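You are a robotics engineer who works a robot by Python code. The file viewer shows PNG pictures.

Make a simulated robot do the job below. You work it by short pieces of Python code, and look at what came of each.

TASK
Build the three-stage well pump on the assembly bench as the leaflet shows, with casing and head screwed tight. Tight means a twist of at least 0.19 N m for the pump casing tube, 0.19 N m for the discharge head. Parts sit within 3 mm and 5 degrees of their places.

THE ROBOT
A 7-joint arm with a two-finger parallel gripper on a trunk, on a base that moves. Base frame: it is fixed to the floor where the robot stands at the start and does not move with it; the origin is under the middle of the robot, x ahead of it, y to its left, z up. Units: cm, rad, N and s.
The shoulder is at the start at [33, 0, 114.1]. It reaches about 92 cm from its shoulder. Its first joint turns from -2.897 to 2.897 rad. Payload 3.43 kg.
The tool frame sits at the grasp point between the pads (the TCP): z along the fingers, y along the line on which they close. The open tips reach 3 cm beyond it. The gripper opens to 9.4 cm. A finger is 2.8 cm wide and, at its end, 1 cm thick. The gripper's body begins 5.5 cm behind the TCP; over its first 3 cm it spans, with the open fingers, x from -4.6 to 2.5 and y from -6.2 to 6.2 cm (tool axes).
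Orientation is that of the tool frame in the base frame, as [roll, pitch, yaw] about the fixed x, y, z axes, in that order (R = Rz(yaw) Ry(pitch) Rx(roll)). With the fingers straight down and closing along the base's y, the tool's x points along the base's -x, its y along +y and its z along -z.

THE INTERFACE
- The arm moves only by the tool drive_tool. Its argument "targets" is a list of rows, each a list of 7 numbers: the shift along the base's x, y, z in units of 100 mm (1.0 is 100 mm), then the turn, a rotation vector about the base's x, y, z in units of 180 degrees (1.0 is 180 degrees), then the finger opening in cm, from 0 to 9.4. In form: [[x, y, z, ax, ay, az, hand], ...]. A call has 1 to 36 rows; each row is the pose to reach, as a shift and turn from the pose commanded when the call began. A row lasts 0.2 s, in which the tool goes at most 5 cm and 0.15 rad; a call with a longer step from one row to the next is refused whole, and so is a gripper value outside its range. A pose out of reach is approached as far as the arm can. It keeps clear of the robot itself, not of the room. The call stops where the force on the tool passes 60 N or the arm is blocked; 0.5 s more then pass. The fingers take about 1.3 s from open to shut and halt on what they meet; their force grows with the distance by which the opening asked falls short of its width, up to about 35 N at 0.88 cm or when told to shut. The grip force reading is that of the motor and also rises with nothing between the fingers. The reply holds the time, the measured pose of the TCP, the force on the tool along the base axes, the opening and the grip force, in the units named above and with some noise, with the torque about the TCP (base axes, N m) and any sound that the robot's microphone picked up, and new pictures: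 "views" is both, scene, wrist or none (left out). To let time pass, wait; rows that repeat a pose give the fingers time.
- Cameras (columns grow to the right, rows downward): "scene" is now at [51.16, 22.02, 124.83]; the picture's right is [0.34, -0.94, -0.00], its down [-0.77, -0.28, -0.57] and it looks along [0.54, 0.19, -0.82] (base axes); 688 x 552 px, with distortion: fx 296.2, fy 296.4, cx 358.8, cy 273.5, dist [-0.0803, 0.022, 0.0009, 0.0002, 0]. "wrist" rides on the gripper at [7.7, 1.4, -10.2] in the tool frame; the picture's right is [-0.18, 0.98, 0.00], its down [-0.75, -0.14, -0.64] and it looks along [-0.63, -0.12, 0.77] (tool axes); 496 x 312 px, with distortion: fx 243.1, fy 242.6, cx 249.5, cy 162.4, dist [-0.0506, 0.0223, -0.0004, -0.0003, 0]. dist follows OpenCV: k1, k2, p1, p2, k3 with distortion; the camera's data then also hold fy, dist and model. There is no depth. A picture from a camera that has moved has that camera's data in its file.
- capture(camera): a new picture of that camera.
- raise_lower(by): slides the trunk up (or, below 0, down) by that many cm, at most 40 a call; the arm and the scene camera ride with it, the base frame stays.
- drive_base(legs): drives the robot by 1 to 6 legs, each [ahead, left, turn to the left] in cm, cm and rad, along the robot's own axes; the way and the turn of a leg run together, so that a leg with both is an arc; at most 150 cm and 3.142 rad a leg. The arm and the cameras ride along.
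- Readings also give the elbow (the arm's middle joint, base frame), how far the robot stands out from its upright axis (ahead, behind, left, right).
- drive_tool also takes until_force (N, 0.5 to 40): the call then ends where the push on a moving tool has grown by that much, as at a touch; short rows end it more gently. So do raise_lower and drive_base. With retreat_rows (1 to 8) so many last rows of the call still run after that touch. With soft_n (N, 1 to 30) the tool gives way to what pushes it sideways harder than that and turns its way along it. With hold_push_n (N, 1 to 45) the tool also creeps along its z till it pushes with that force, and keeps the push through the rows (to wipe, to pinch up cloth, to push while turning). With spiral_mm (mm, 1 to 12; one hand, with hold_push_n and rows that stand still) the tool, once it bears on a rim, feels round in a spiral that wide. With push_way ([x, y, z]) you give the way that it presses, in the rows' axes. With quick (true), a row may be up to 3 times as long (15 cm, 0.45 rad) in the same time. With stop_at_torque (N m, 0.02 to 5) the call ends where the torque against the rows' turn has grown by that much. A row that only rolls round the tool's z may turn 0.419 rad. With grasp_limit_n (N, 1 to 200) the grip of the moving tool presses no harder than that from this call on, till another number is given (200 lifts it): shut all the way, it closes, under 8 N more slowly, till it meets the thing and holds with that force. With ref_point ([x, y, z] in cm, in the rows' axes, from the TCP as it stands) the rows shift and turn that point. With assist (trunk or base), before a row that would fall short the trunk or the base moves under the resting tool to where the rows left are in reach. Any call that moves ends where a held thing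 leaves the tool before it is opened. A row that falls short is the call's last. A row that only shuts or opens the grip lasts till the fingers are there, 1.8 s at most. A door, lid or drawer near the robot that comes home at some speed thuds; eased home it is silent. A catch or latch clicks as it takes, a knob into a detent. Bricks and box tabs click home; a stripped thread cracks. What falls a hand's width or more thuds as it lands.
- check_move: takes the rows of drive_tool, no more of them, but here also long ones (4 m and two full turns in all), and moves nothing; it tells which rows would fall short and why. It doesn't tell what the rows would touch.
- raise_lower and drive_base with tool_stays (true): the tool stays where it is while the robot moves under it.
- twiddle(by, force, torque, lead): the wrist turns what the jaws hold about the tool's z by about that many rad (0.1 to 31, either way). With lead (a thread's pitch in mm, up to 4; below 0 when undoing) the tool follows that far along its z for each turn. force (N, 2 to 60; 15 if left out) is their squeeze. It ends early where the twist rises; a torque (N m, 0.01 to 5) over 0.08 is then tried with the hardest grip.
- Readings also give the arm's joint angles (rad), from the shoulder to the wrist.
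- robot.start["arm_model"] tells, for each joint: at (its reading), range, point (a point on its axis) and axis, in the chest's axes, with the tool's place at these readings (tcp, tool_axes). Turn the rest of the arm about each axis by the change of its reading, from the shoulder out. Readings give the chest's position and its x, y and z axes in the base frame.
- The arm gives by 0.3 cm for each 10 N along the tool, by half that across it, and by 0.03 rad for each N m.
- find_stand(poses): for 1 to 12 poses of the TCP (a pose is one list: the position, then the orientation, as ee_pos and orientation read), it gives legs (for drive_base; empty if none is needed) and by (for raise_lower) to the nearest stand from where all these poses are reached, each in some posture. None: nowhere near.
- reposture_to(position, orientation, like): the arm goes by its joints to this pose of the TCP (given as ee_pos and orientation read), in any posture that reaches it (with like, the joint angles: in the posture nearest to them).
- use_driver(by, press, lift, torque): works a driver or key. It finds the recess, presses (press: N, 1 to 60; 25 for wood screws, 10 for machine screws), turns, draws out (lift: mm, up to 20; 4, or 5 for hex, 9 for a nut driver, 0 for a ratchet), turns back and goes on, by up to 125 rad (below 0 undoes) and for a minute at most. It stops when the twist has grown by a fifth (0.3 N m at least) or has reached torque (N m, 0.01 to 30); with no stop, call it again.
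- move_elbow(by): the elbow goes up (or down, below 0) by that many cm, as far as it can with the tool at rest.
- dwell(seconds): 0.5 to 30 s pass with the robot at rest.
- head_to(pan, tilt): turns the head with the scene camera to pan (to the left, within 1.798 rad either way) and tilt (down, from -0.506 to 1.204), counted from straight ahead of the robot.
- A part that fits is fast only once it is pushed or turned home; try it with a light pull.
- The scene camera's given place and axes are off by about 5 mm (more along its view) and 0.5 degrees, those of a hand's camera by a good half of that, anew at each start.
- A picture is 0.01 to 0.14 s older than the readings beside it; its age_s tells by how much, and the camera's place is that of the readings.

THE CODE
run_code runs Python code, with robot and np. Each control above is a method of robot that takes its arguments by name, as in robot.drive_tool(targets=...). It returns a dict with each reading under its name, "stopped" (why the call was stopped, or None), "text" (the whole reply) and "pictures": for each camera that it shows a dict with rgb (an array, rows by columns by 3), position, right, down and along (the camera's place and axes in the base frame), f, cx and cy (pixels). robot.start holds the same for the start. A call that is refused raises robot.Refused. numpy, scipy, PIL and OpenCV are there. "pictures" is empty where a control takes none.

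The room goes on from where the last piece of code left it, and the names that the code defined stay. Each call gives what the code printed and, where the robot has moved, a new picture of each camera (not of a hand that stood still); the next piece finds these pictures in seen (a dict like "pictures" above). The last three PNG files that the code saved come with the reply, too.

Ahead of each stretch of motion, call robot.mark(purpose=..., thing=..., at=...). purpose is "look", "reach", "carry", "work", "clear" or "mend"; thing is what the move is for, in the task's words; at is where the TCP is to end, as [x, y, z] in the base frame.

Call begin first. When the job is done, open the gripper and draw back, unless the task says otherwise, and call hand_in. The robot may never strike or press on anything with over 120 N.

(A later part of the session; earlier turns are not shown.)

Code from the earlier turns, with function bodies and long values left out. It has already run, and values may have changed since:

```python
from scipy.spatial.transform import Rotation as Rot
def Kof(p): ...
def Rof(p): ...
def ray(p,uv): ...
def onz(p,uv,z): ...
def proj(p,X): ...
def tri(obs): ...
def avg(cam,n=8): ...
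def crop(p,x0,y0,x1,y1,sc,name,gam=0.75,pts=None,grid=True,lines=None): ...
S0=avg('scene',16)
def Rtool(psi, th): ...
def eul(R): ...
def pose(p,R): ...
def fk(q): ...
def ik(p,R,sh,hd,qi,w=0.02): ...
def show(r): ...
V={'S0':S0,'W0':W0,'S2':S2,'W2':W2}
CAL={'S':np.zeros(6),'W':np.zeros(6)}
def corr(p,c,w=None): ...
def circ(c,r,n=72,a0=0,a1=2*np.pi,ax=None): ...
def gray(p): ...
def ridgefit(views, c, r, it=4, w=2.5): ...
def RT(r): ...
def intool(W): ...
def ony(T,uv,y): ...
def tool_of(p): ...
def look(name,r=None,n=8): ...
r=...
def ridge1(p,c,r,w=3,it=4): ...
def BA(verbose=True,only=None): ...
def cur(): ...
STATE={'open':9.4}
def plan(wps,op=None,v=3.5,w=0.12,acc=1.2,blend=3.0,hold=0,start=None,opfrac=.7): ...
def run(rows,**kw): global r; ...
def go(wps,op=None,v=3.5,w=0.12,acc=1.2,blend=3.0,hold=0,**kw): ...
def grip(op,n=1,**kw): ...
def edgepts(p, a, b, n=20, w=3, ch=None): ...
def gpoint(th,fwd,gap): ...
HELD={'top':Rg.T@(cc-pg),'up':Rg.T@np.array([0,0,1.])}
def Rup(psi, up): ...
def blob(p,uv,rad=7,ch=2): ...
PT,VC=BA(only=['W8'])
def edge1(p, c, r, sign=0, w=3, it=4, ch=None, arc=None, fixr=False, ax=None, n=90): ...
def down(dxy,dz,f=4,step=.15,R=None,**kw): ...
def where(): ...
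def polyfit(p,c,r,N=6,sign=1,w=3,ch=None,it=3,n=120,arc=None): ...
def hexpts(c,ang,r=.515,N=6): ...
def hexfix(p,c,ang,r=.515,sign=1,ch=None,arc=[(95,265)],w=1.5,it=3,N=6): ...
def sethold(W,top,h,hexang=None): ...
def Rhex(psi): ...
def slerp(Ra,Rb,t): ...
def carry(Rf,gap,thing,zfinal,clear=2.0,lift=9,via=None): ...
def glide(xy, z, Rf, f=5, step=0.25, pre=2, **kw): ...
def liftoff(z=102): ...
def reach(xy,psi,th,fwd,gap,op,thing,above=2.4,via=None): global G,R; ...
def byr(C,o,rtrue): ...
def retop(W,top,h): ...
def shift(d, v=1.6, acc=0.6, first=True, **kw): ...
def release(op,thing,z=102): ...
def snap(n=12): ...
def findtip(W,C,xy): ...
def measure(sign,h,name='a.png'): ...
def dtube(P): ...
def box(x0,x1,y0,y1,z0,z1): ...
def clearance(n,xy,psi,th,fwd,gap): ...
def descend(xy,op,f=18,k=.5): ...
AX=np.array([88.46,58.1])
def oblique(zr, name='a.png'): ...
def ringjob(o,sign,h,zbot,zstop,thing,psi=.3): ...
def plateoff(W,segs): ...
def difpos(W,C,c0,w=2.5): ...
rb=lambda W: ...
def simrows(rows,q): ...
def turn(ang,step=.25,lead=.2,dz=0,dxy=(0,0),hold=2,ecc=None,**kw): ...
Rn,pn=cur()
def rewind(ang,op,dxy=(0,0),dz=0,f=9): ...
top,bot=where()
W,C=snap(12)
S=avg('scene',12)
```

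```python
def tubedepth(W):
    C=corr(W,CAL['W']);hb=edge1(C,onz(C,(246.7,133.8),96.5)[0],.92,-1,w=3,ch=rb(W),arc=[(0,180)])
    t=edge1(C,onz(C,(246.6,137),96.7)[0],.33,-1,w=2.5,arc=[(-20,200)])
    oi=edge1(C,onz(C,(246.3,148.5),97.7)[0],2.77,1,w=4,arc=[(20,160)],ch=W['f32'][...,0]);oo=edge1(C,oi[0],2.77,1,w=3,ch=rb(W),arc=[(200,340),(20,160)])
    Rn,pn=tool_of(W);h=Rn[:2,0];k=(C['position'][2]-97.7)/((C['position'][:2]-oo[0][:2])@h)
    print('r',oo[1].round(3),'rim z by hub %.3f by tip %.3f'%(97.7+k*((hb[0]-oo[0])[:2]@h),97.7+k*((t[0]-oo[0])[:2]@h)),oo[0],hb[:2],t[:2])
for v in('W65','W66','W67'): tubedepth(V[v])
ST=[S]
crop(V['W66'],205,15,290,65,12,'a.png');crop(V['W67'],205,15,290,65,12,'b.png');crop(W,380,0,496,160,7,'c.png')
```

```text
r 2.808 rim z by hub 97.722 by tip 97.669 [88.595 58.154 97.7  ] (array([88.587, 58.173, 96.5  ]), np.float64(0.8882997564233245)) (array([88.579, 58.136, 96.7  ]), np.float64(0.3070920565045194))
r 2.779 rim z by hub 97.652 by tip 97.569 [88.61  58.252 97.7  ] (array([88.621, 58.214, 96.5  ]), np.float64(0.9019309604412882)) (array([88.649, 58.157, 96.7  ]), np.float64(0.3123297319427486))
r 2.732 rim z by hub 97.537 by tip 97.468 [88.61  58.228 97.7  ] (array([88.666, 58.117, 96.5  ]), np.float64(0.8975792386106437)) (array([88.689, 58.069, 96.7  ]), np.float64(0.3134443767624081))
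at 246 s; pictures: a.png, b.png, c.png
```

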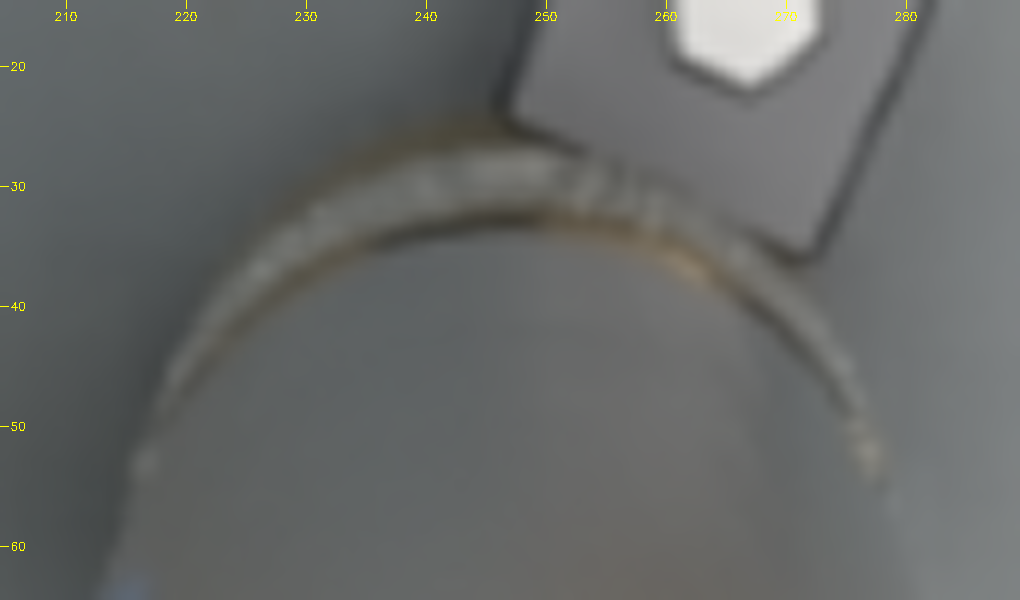

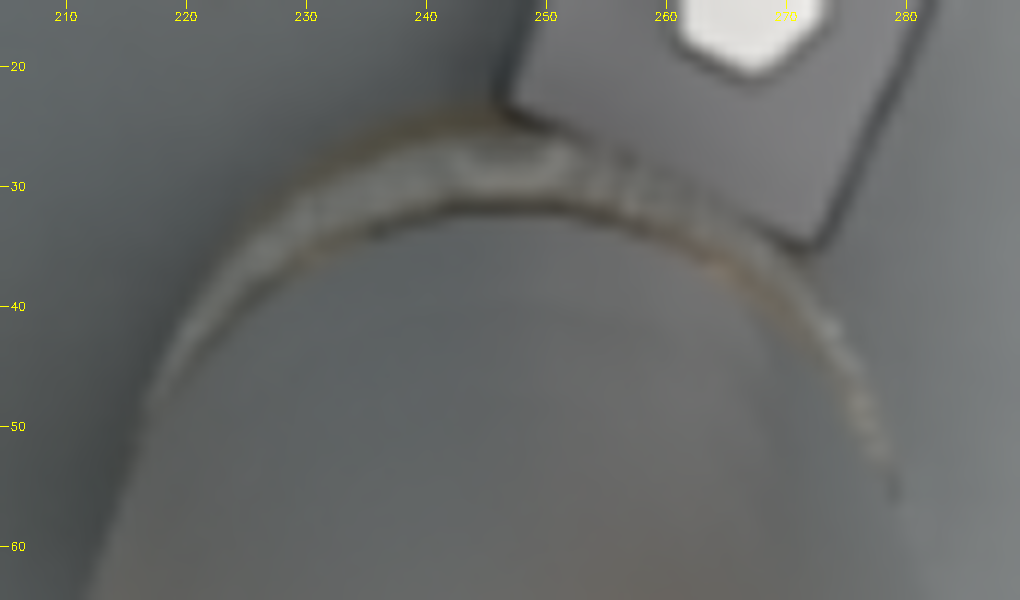

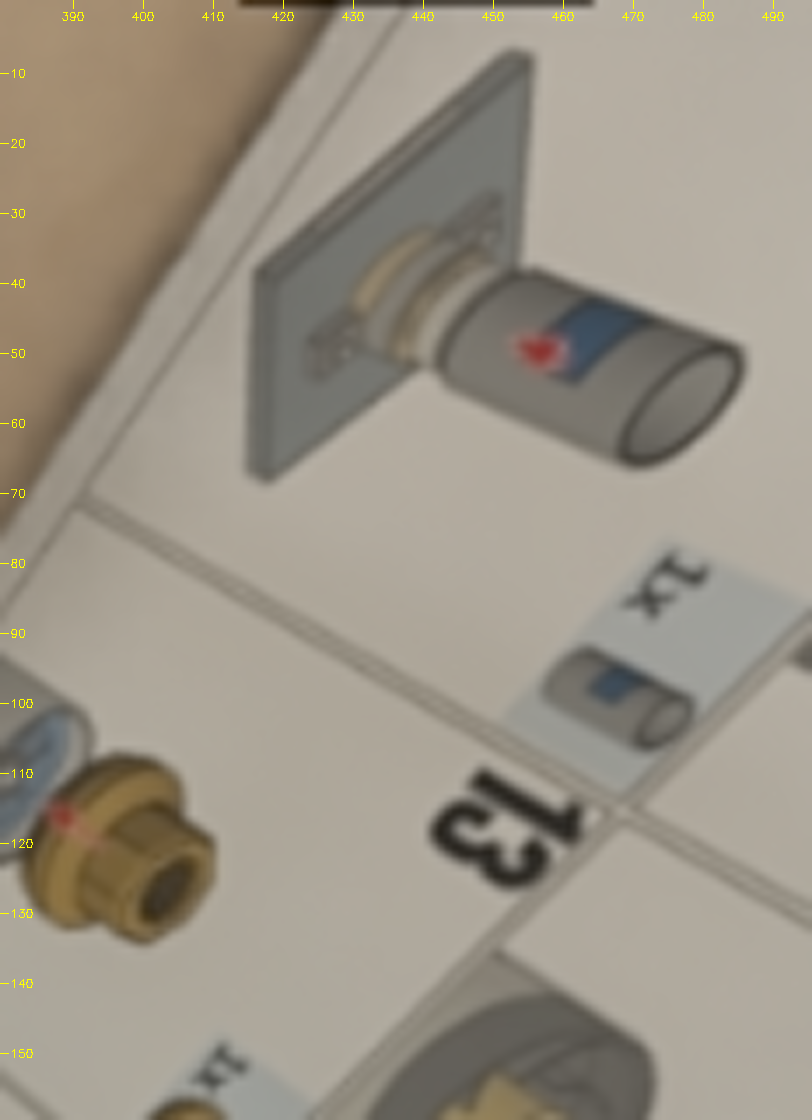

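```python
rewind(5.1,7.4,(.04,-.04))
turn(5.1,step=.15,lead=.15,stop_at_torque=.13)
print(r['joint angles'],r['elbow'])
W,C=snap(12);S=avg('scene',12);CS=corr(S,CAL['S']);ST.append(S);tubedepth(W)
crop(W,170,0,330,200,5,'a.png')
crop(S,300,230,400,345,8,'b.png')
```

```text
n 18 t 252.1 stop: None | tcp [88.544 58.109 97.49 ] psi 1.155 th -0.004 side -0.0017 F [-1.5, -1.0, -0.2] M [0.02, 0.0, -0.04] open 6.03 gf 10.0
   >> joints allow a turn about the tool's z of: [5.411, -0.524]
n 36 t 259.4 stop: None | tcp [88.52  58.247 97.491] psi 2.334 th -0.001 side -0.0025 F [-0.7, -0.9, -0.1] M [0.01, -0.02, -0.05] open 6.0 gf 10.1
   >> mean force: [-1.69, -0.59, 0.35]
   >> joints allow a turn about the tool's z of: [0.175, -5.76]
[0.183, 1.342, -1.497, 1.962, 1.384, -1.724, 2.759] [91.13, 24.02, 113.75]
W68 tcp [88.52  58.247 97.491] psi 2.334 th -0.001 side -0.0025
r 2.717 rim z by hub 97.408 by tip 97.338 [88.521 58.383 97.7  ] (array([88.621, 58.183, 96.5  ]), np.float64(0.8993912259158691)) (array([88.644, 58.135, 96.7  ]), np.float64(0.31476954436537874))
at 259 s; pictures: scene, wrist, a.png, b.png
```

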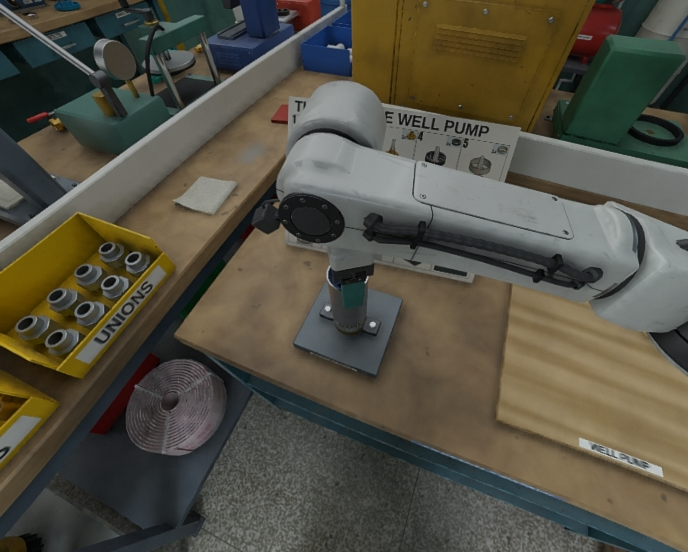

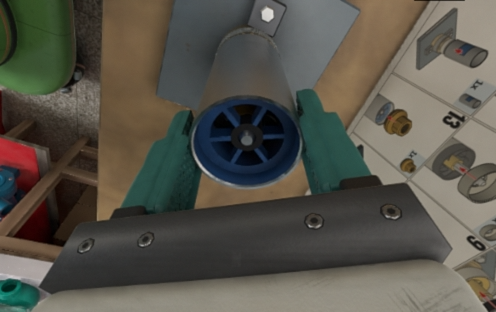

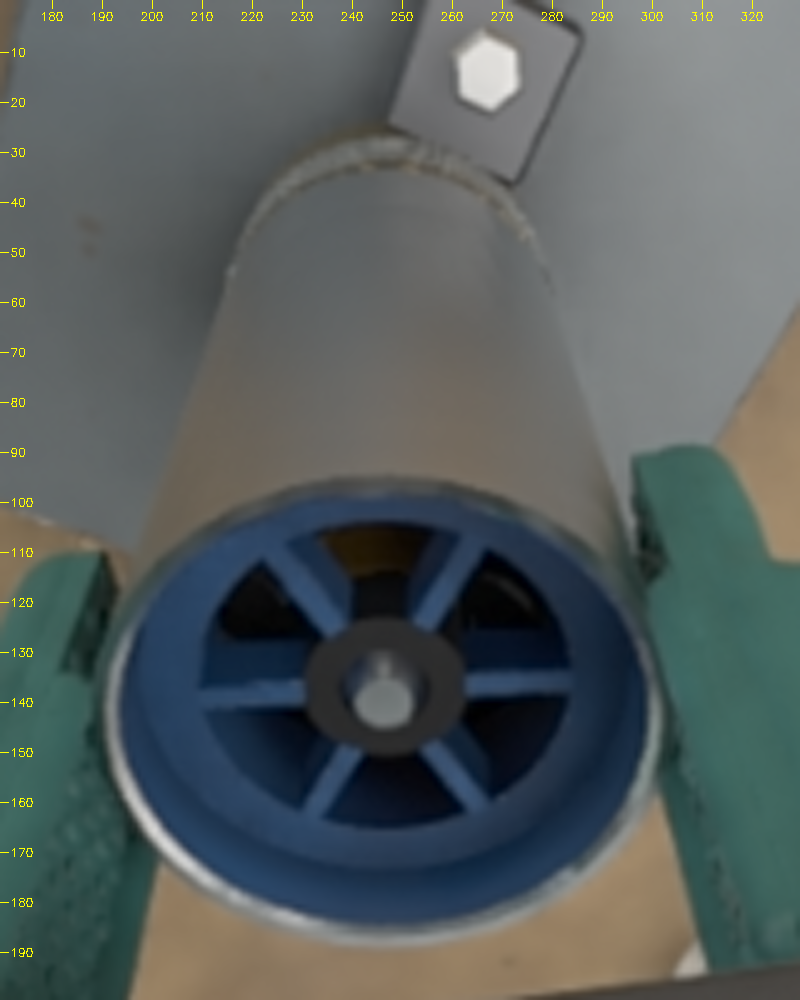

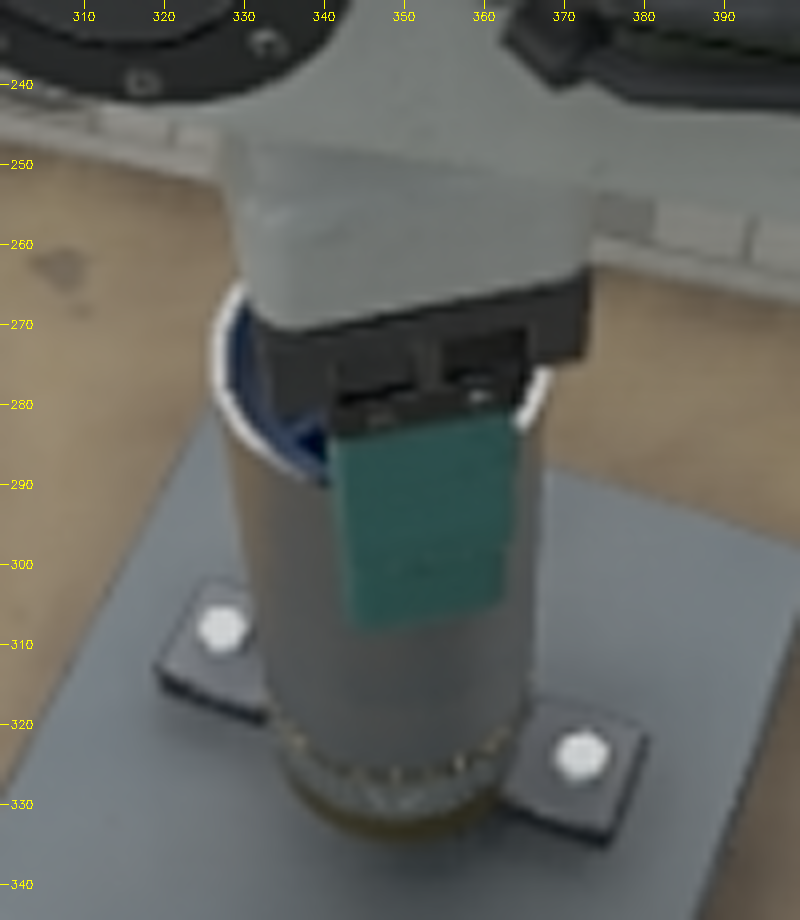

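```python
rewind(5.1,7.4,(-.015,0))
turn(5.1,step=.15,lead=.15,stop_at_torque=.13)
print(r['joint angles'],r['elbow'])
W,C=snap(12);S=avg('scene',12);CS=corr(S,CAL['S']);ST.append(S);tubedepth(W)
crop(W,170,0,330,200,5,'a.png')
crop(S,300,230,400,345,8,'b.png')
```

```text
n 18 t 265.2 stop: None | tcp [88.648 58.112 97.62 ] psi 1.155 th -0.008 side -0.0013 F [-0.9, -0.2, 1.1] M [0.02, -0.06, 0.0] open 6.03 gf 10.3
   >> joints allow a turn about the tool's z of: [5.411, -0.698]
n 36 t 269.9 stop: stopped in row 22: the torque grew by the amount asked; the commanded pose is now the measured one | tcp [88.567 58.175 97.436] psi -1.840 th -0.005 side -0.0031 F [-1.3, 0.0, 0.1] M [0.03, 0.01, -0.13] open 5.96 gf 8.3
   >> joints allow a turn about the tool's z of: [2.443, -3.665]
   >> stopped in row 22: the torque grew by the amount asked; the commanded pose is now the measured one
[0.192, 1.443, -1.58, 1.967, 1.445, -1.611, 0.667] [91.91, 23.89, 117.14]
W69 tcp [88.567 58.175 97.436] psi -1.840 th -0.005 side -0.0031
r 2.708 rim z by hub 97.308 by tip 97.306 [88.44  58.042 97.7  ] (array([88.581, 58.302, 96.5  ]), np.float64(0.8933279712835049)) (array([88.594, 58.299, 96.7  ]), np.float64(0.31939190158510095))
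at 270 s; pictures: scene, wrist, a.png, b.png
```

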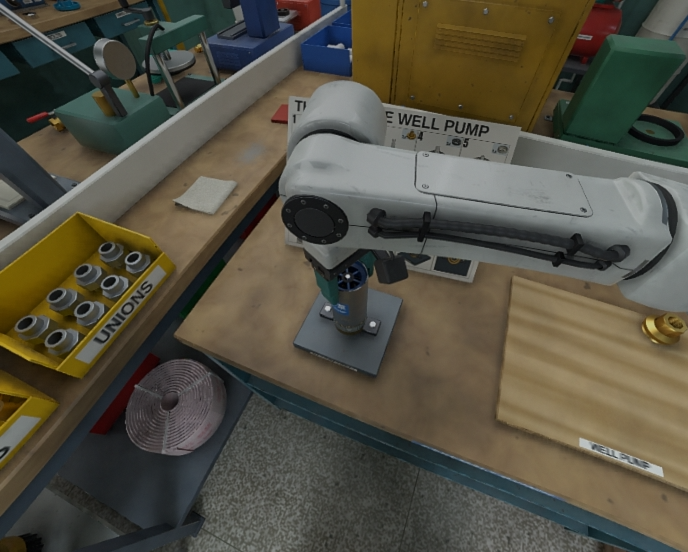

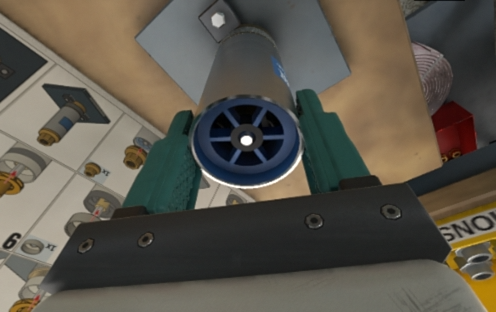

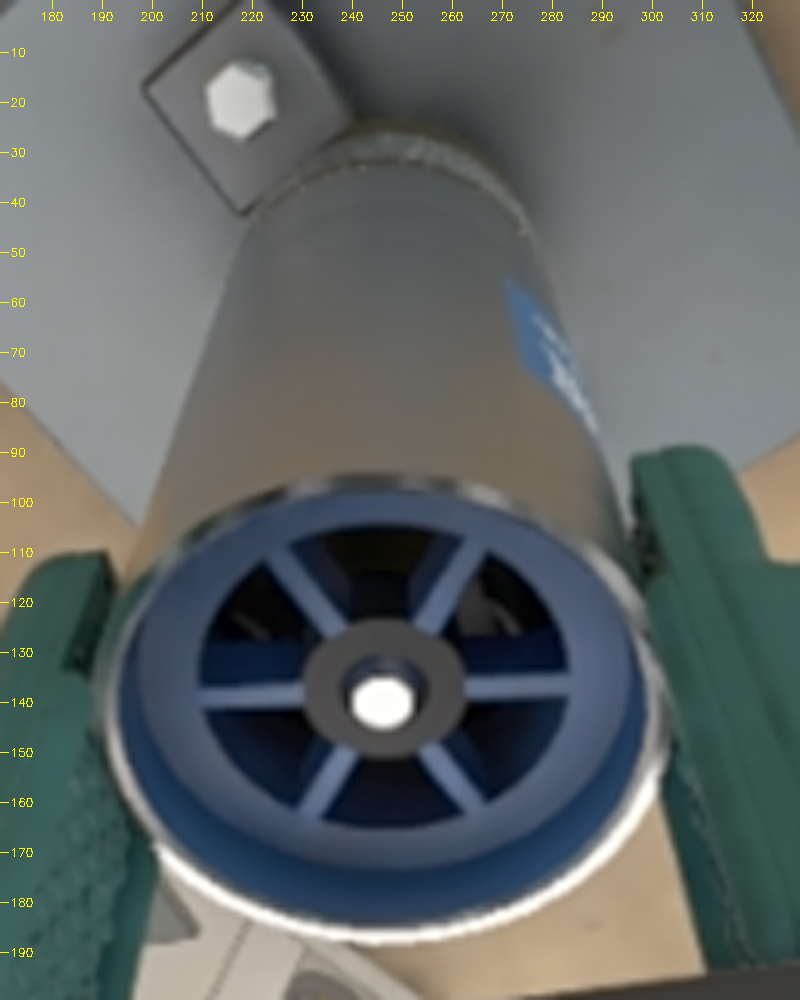

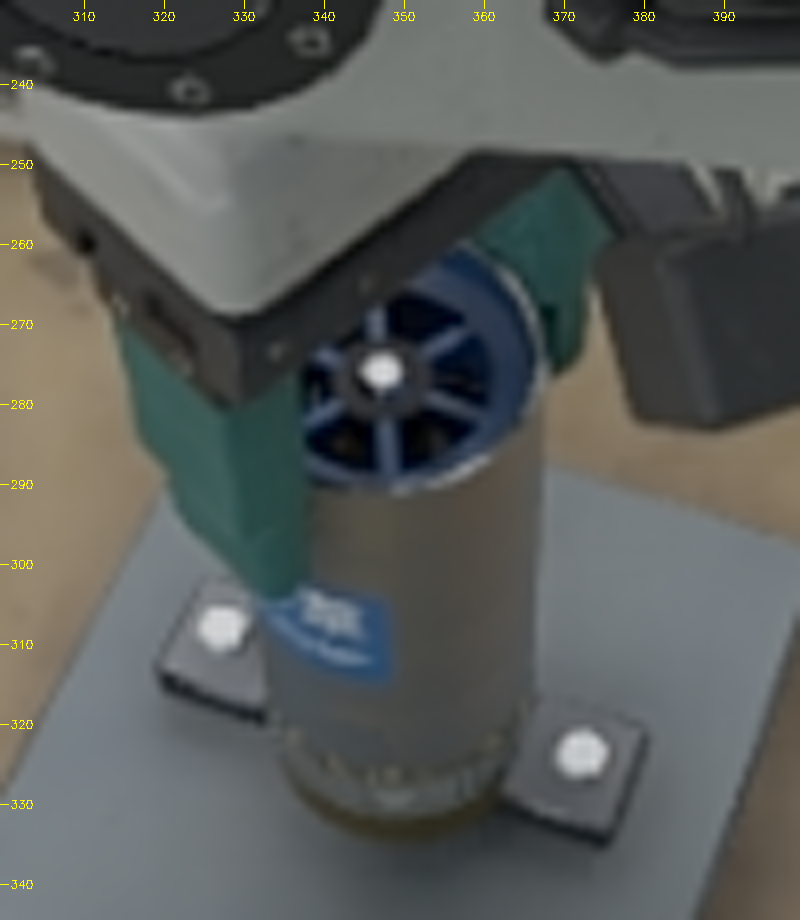

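```python
turn(.14,step=.004,lead=.15,hold=0,stop_at_torque=.42,grasp_limit_n=16)
W,C=snap(12);S=avg('scene',12);ST.append(S)
crop(W,170,0,330,200,5,'a.png')
crop(S,300,230,400,345,8,'b.png')
```

```text
n 35 t 277.9 stop: None | tcp [88.602 58.035 97.473] psi -1.963 th -0.002 side -0.0013 F [0.0, -1.5, -0.2] M [-0.01, 0.0, 0.37] open 5.96 gf 13.8
   >> joints allow a turn about the tool's z of: [2.269, -3.665]
W70 tcp [88.602 58.035 97.473] psi -1.963 th -0.002 side -0.0013
at 278 s; pictures: scene, wrist, a.png, b.png
```

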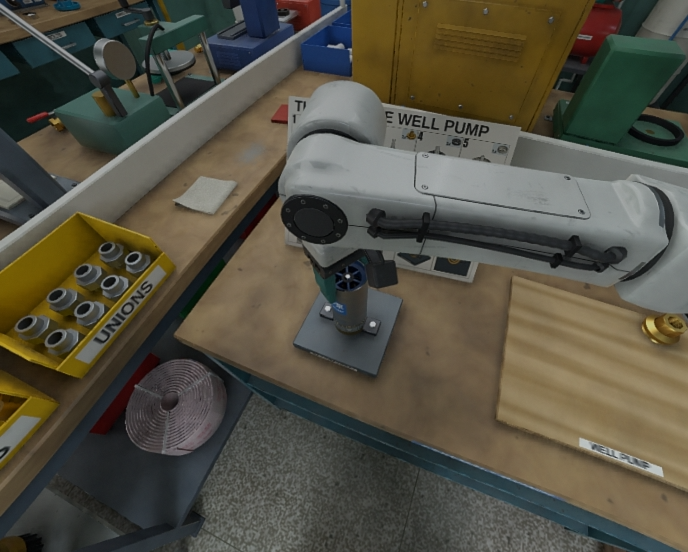

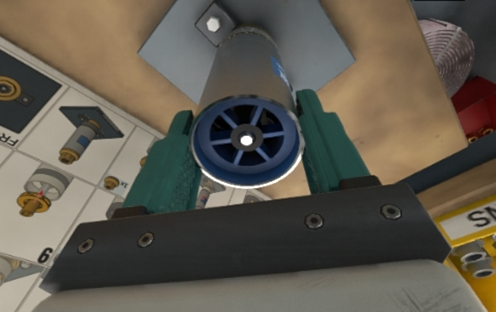

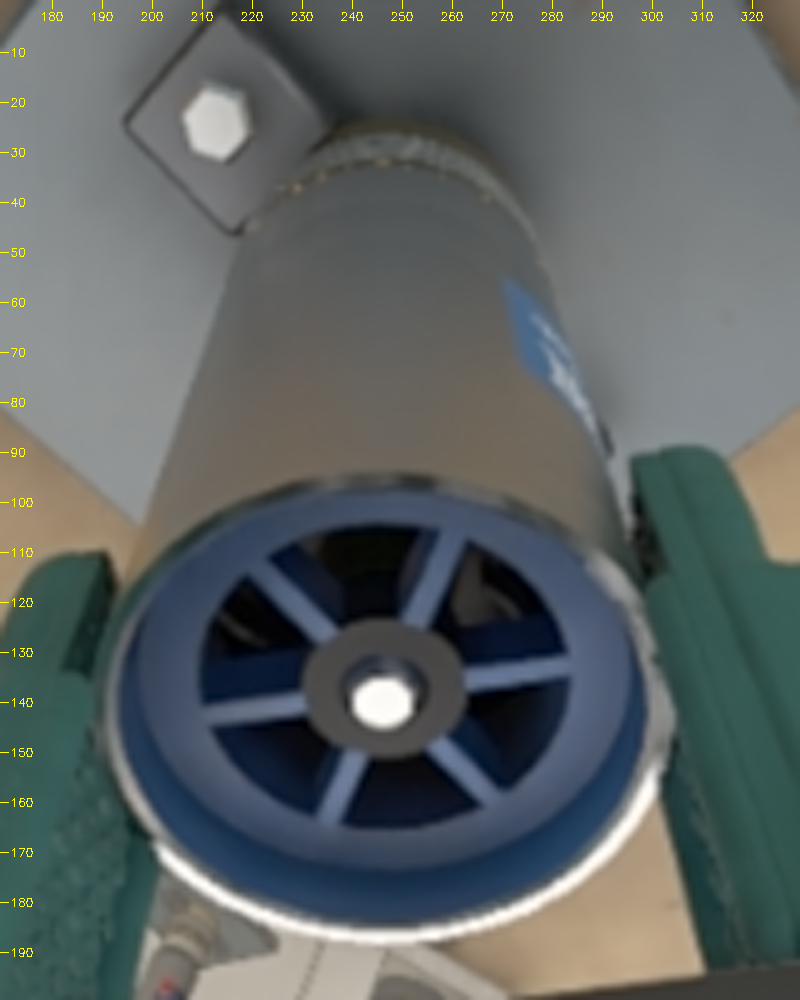

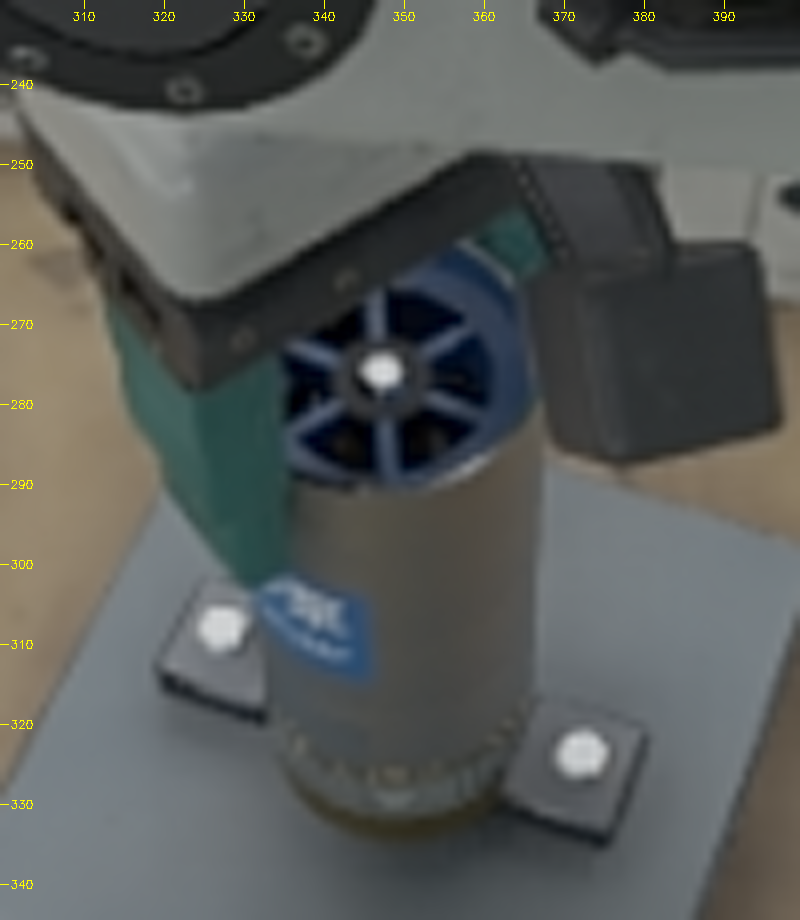

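```python
obs=[]
for v,arc in(('W25',None),('W3',[(0,180)]),('W19',[(10,170)])):
    Cv=corr(V[v],CAL['W']);oi=polyfit(Cv,PT['head'],1.02,N=8,sign=1,w=4,arc=arc);oo=polyfit(Cv,oi[0],1.68,N=8,sign=-1,w=4,arc=arc);print(v,oi,oo);obs.append((Cv,proj(Cv,oo[0])[0]))
print(tri(obs))
Cv=corr(V['W25'],CAL['W']);oo=polyfit(Cv,PT['head'],1.68,N=8,sign=-1,w=4);c=oo[0]
crop(V['W25'],105,0,225,110,9,'a.png',lines=[proj(Cv,hexpts(c,oo[2],oo[1],8)),proj(Cv,hexpts(c-[0,0,2],oo[2],oo[1],8)),proj(Cv,circ(c-[0,0,2.8],3.05)),proj(Cv,circ(c-[0,0,3.4],3.05))])
Cv=VC['S0'];crop(S0,495,150,545,195,18,'b.png',lines=[proj(Cv,circ(c-[0,0,2.8],3.05)),proj(Cv,circ(c-[0,0,3.4],3.05)),proj(Cv,circ(c-[0,0,4.1],2.7))])
crop(V['W33'],420,0,496,110,8,'c.png')
```

```text
W25 (array([116.738,   5.549,  85.629]), np.float64(1.175), np.float64(40.1), 0.0041) (array([116.733,   5.546,  85.629]), np.float64(1.806), np.float64(40.0), 0.0044)
W3 (array([116.772,   5.669,  85.629]), np.float64(1.167), np.float64(39.6), 0.0067) (array([116.729,   5.653,  85.629]), np.float64(1.832), np.float64(38.8), 0.014)
W19 (array([116.862,   5.63 ,  85.629]), np.float64(1.196), np.float64(39.5), 0.0036) (array([116.792,   5.619,  85.629]), np.float64(1.872), np.float64(37.3), 0.0221)
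(array([116.788,   5.615,  85.552]), [array([-0.63, -0.11]), array([ 0.35, -0.34]), array([-0.39,  0.64])])
at 278 s; pictures: a.png, b.png, c.png
```

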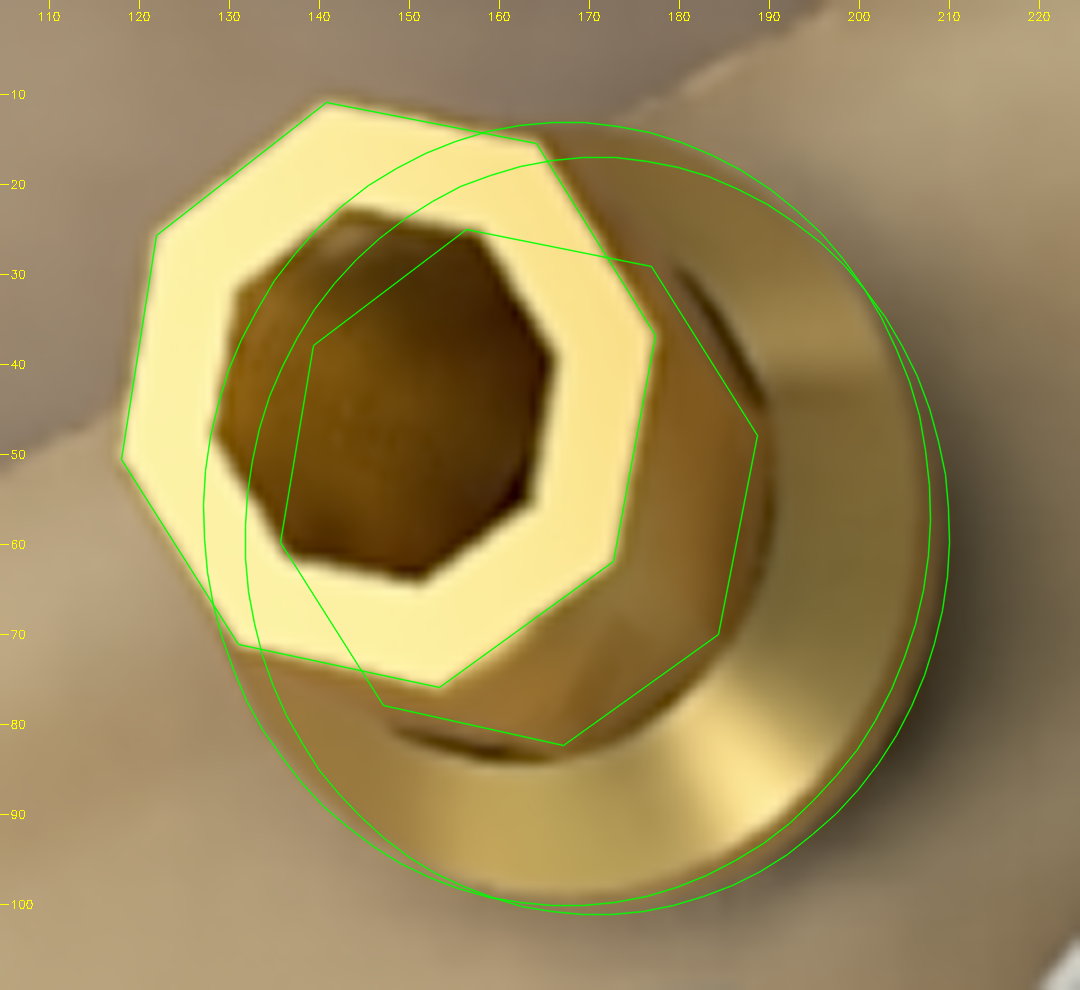

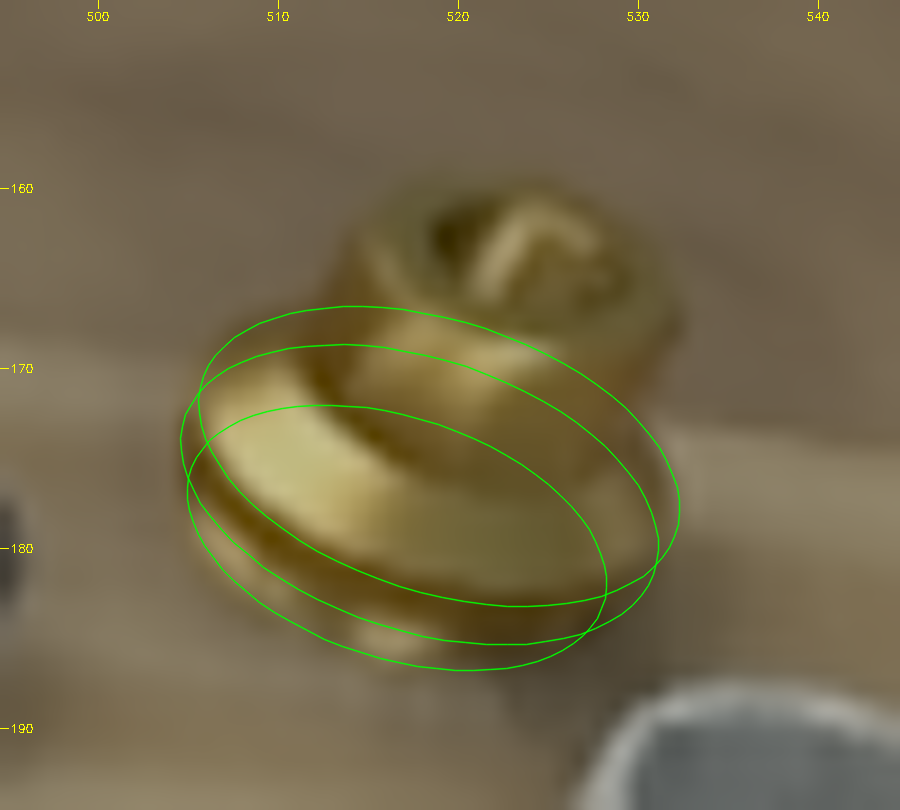

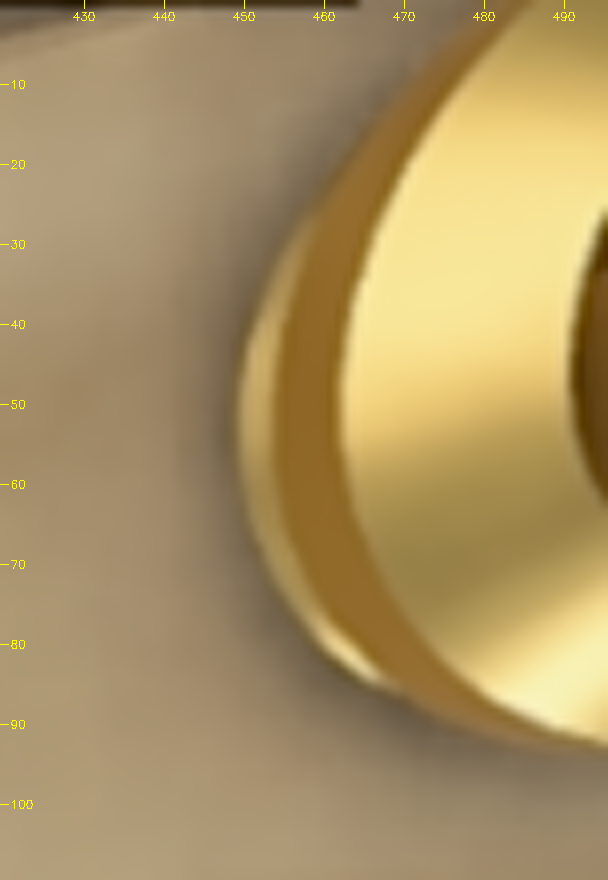

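```python
release(7.4,'pump casing tube',102.5)
R=Rtool(-.48,0);tp=np.array([116.8,5.6,86.9])
rows=plan([([98,36,103],Rtool(-1.3,0)),(tp+[0,0,10],R),(tp+[0,0,3],R)],op=5.2,blend=6,hold=2,acc=1.0);t=robot.check_move(targets=rows)['text'];print(t)
if t.startswith('every'):
    robot.mark(purpose='reach',thing='discharge head',at=tp.tolist());run(rows);print(r['joint angles'],r['elbow'])
    W,C=snap(16);S=avg('scene',16);CS=corr(S,CAL['S']);STube=S
    crop(W,180,20,320,160,8,'a.png',lines=[proj(C,hexpts([116.8,5.6,85.6],40,1.8,8))]);crop(S,310,250,390,345,10,'b.png')
```

```text
n 6 t 279.9 stop: None | tcp [ 88.548  58.11  102.515] psi -1.973 th -0.003 side -0.0008 F [-0.1, -0.4, 0.2] M [-0.02, 0.04, 0.0] open 7.47 gf 0.0
   >> joints allow a turn about the tool's z of: [2.094, -3.665]
every row is in reach
n 29 t 285.8 stop: None | tcp [116.962   5.657  89.83 ] psi -0.486 th -0.000 side -0.0052 F [0.1, -0.7, 0.6] M [-0.01, 0.0, -0.01] open 5.13 gf 0.1
   >> mean force: [-0.03, 0.39, -0.14]
   >> joints allow a turn about the tool's z of: [5.934, -0.873]
[0.969, 1.379, -1.628, 1.309, 1.403, -1.464, -2.108] [83.61, -2.74, 114.26]
W71 tcp [116.962   5.657  89.83 ] psi -0.486 th -0.000 side -0.0052
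at 286 s; pictures: scene, wrist, a.png, b.png
```

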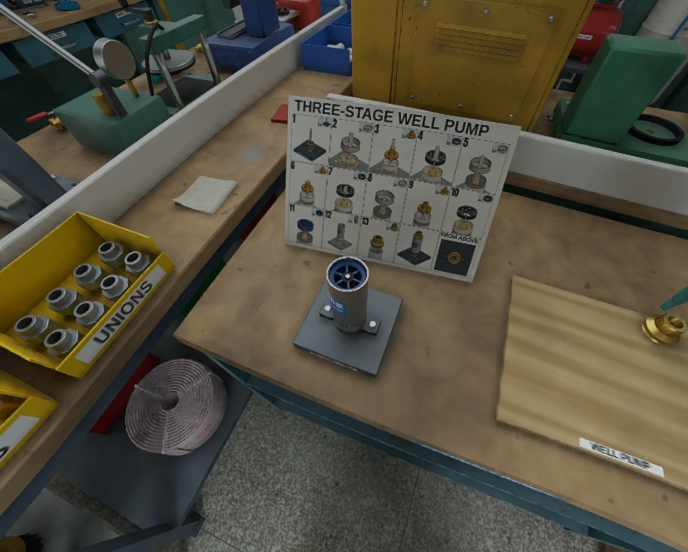

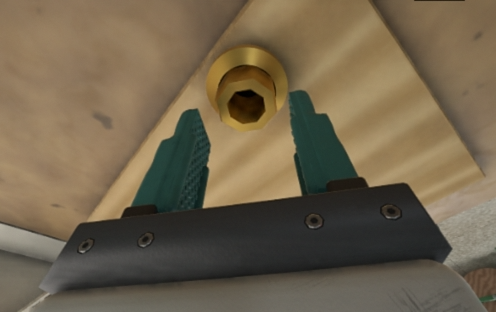

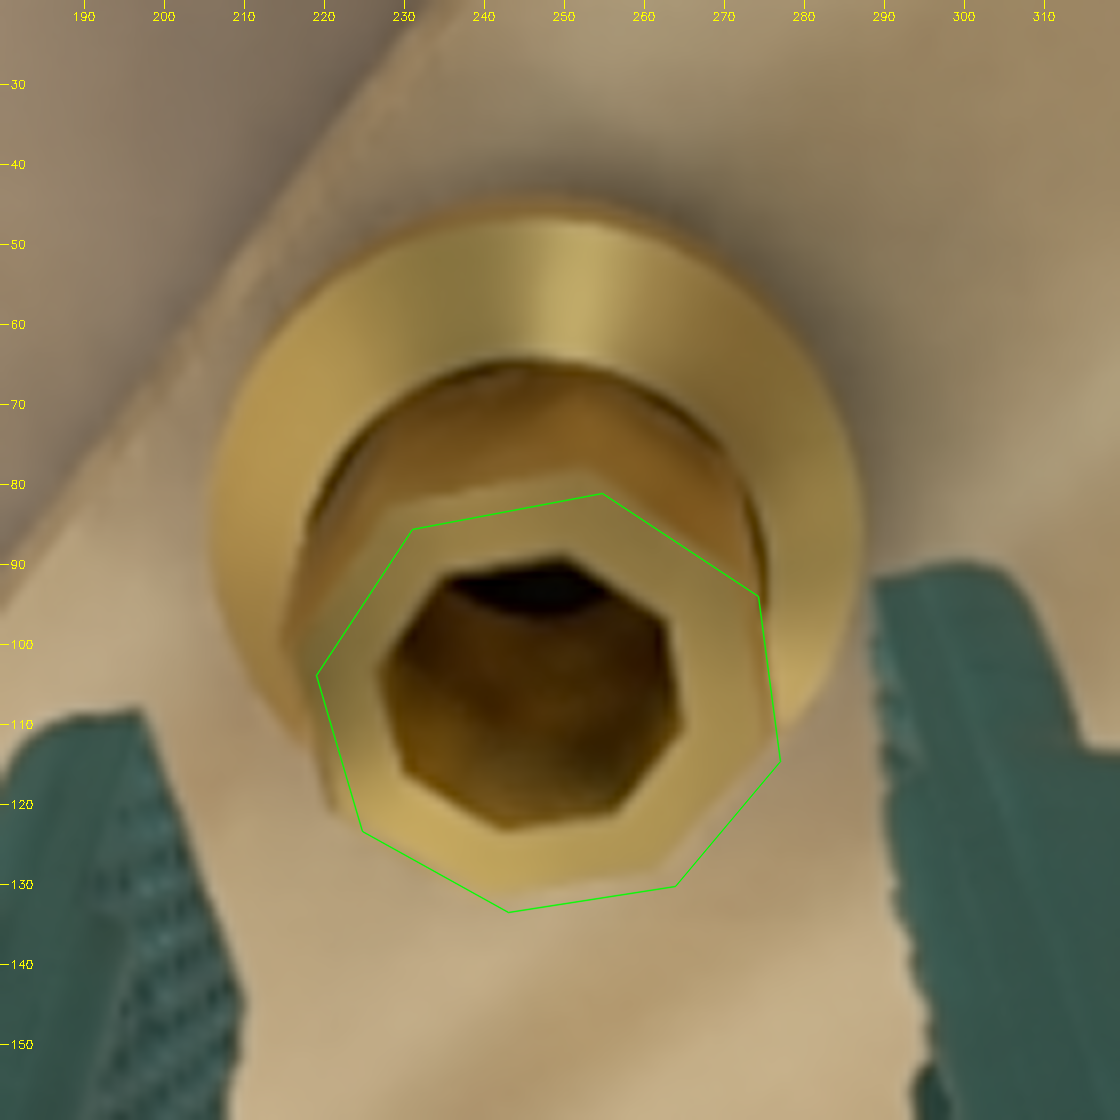

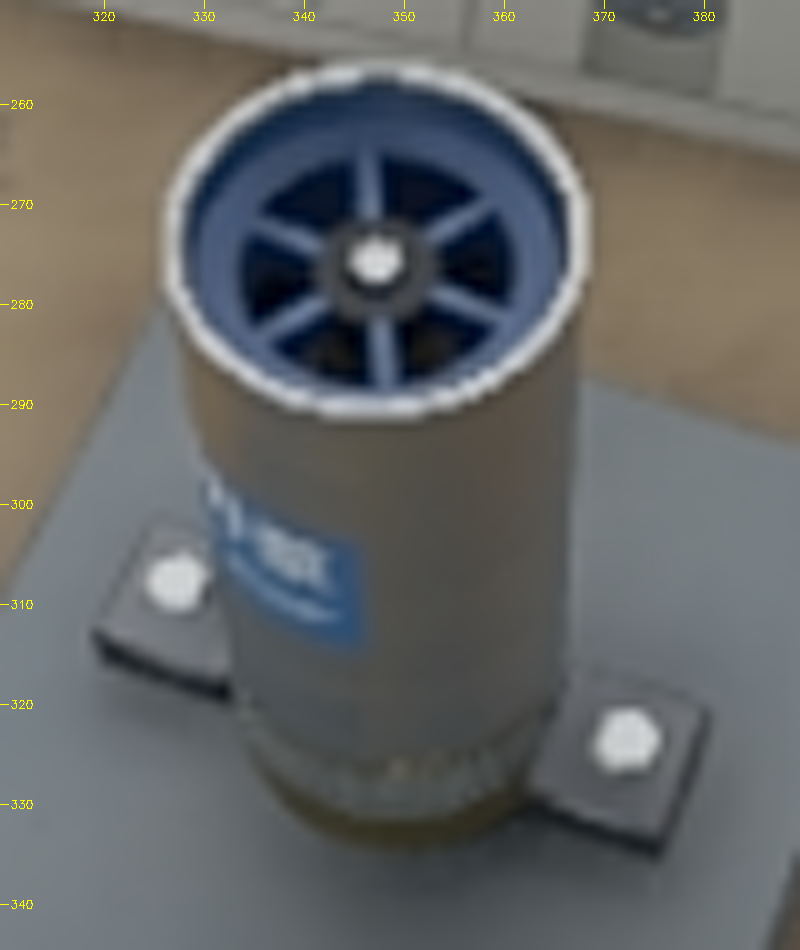

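```python
oi=polyfit(C,onz(C,(245.8,106.5),85.6)[0],1.17,N=8,sign=1,w=3);print(oi,byr(C,oi,1.175))
Rn,pn=cur();GX=np.array([-.13,.02,0]);tp=np.r_[oi[0][:2],86.9]-Rn@GX
rr=go([(tp,slerp(Rn,R,.6))],v=1.2,acc=.6,op=4.7,until_force=5)
if not rr['stopped']:
    grip(0,grasp_limit_n=18)
    W,C=snap(16);Wg=W;Rn,pn=tool_of(W);c0=pn+Rn@GX;c0[2]=85.6
    oi=polyfit(C,c0,1.17,N=8,sign=1,w=4);print(oi,byr(C,oi,1.175))
    c=.5*(oi[0]+byr(C,oi,1.175));sethold(Wg,c,4.1)
    crop(W,180,40,320,180,6,'c.png',lines=[proj(C,hexpts(oi[0],oi[2],oi[1],8)),proj(C,circ(c-[0,0,2.85],3.02))])
    if 3.3<r['opening']<3.75 and oi[3]<.02:
        HELD['up']=np.array([0,0,-1.])*.5+.5*HELD['up'];HELD['up']/=np.linalg.norm(HELD['up'])
        Rf=Rup(1.2,HELD['up']);Rg,pg=cur()
        via=[(pg+[0,0,7],Rg),([101,34,105.5],slerp(Rg,Rf,.55))]
        if carry(Rf,1.5,'discharge head onto the casing tube',96.6,via=via):
            top,bot=where();W,C=snap(16);S=avg('scene',16);CS=corr(S,CAL['S'])
            crop(W,170,0,330,180,6,'a.png',lines=[proj(C,circ(top-[0,0,2.85],3.02)),proj(C,circ(np.r_[AX,97.35],3.05))])
            crop(S,300,220,400,345,8,'b.png',lines=[proj(CS,circ(top-[0,0,2.85],3.02)),proj(CS,circ(np.r_[AX,97.35],3.05))])
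```

```text
(array([117.034,   5.627,  85.6  ]), np.float64(1.187), np.float64(39.9), 0.0037) [117.092   5.578  85.746]
n 5 t 287.6 stop: None | tcp [116.979   5.401  86.979] psi -0.484 th -0.003 side -0.0032 F [0.1, -0.6, 0.2] M [-0.01, -0.01, 0.05] open 4.75 gf 0.1
   >> joints allow a turn about the tool's z of: [5.76, -0.873]
n 1 t 288.5 stop: None | tcp [117.005   5.624  87.078] psi -0.477 th -0.004 side -0.0029 F [-1.5, 0.3, 1.4] M [-0.04, 0.03, -0.04] open 3.89 gf 17.2
   >> mean force: [-0.54, 0.46, 0.24]
   >> joints allow a turn about the tool's z of: [5.76, -0.873]
W72 tcp [117.005   5.624  87.078] psi -0.477 th -0.004 side -0.0029
(array([116.799,   5.725,  85.6  ]), np.float64(1.202), np.float64(39.4), 0.0041) [116.935   5.614  85.862]
{'top': array([-0.137,  0.027,  1.348]), 'up': array([-0.004, -0.003, -1.   ]), 'bot': array([-0.119,  0.039,  5.448])}
at 289 s; pictures: scene, wrist, c.png
```

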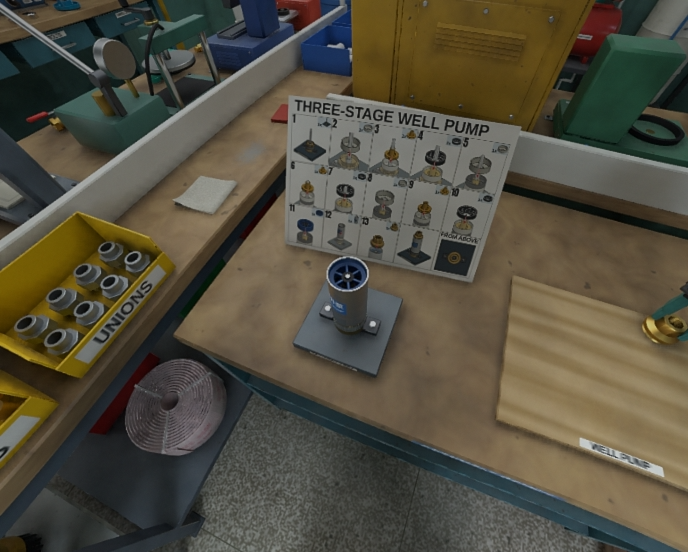

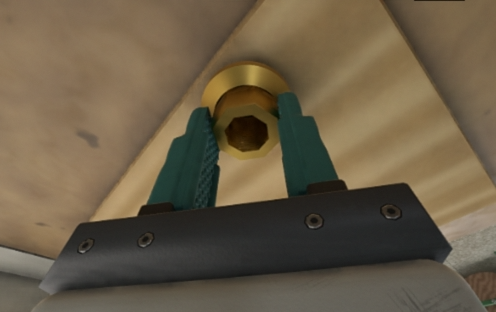

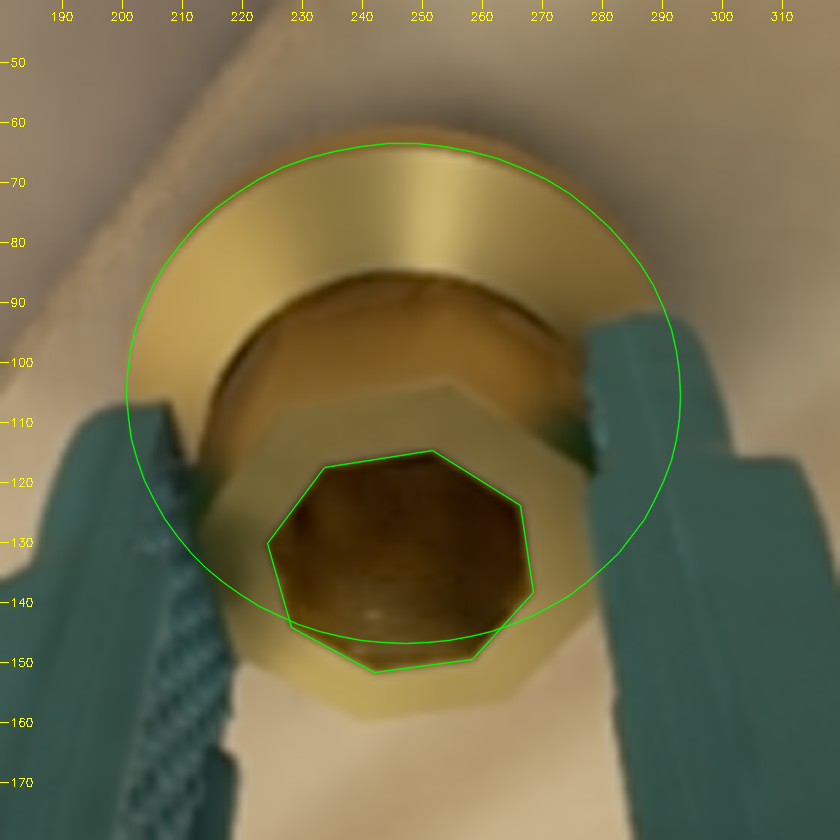

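```python
Rf=Rup(1.2,HELD['up']);Rg,pg=cur()
via=[(pg+[0,0,7],Rg),([101,34,105.5],slerp(Rg,Rf,.55))]
AX=np.array([88.5,58.08])
if carry(Rf,1.3,'discharge head onto the casing tube',96.6,via=via):
    top,bot=where();W,C=snap(16);S=avg('scene',16);CS=corr(S,CAL['S'])
    print(polyfit(C,top,1.17,N=8,sign=1,w=3))
    crop(W,170,0,330,180,6,'a.png',lines=[proj(C,circ(top-[0,0,2.85],3.02)),proj(C,circ(np.r_[AX,97.35],3.05))])
    crop(S,300,220,400,345,8,'b.png',lines=[proj(CS,circ(top-[0,0,2.85],3.02)),proj(CS,circ(np.r_[AX,97.35],3.05))])
```

```text
n 31 t 294.8 stop: None | tcp [ 88.605  58.115 103.35 ] psi 1.198 th 0.002 side 0.0022 F [0.0, 0.4, -4.2] M [0.04, -0.04, 0.05] open 3.88 gf 16.7
   >> mean force: [0.04, -0.2, -4.58]
   >> joints allow a turn about the tool's z of: [5.411, -0.524]
[0.188, 1.566, -1.504, 1.972, 1.588, -1.634, -2.36] [92.28, 23.71, 121.79]
top [ 88.584  57.979 102.002] bot [88.613 57.997 97.902] up [-0.007 -0.004  1.   ]
W73 tcp [ 88.605  58.115 103.35 ] psi 1.198 th 0.002 side 0.0022
(array([ 88.581,  57.97 , 102.002]), np.float64(1.189), np.float64(0.7), 0.0089)
at 295 s; pictures: scene, wrist, a.png, b.png
```

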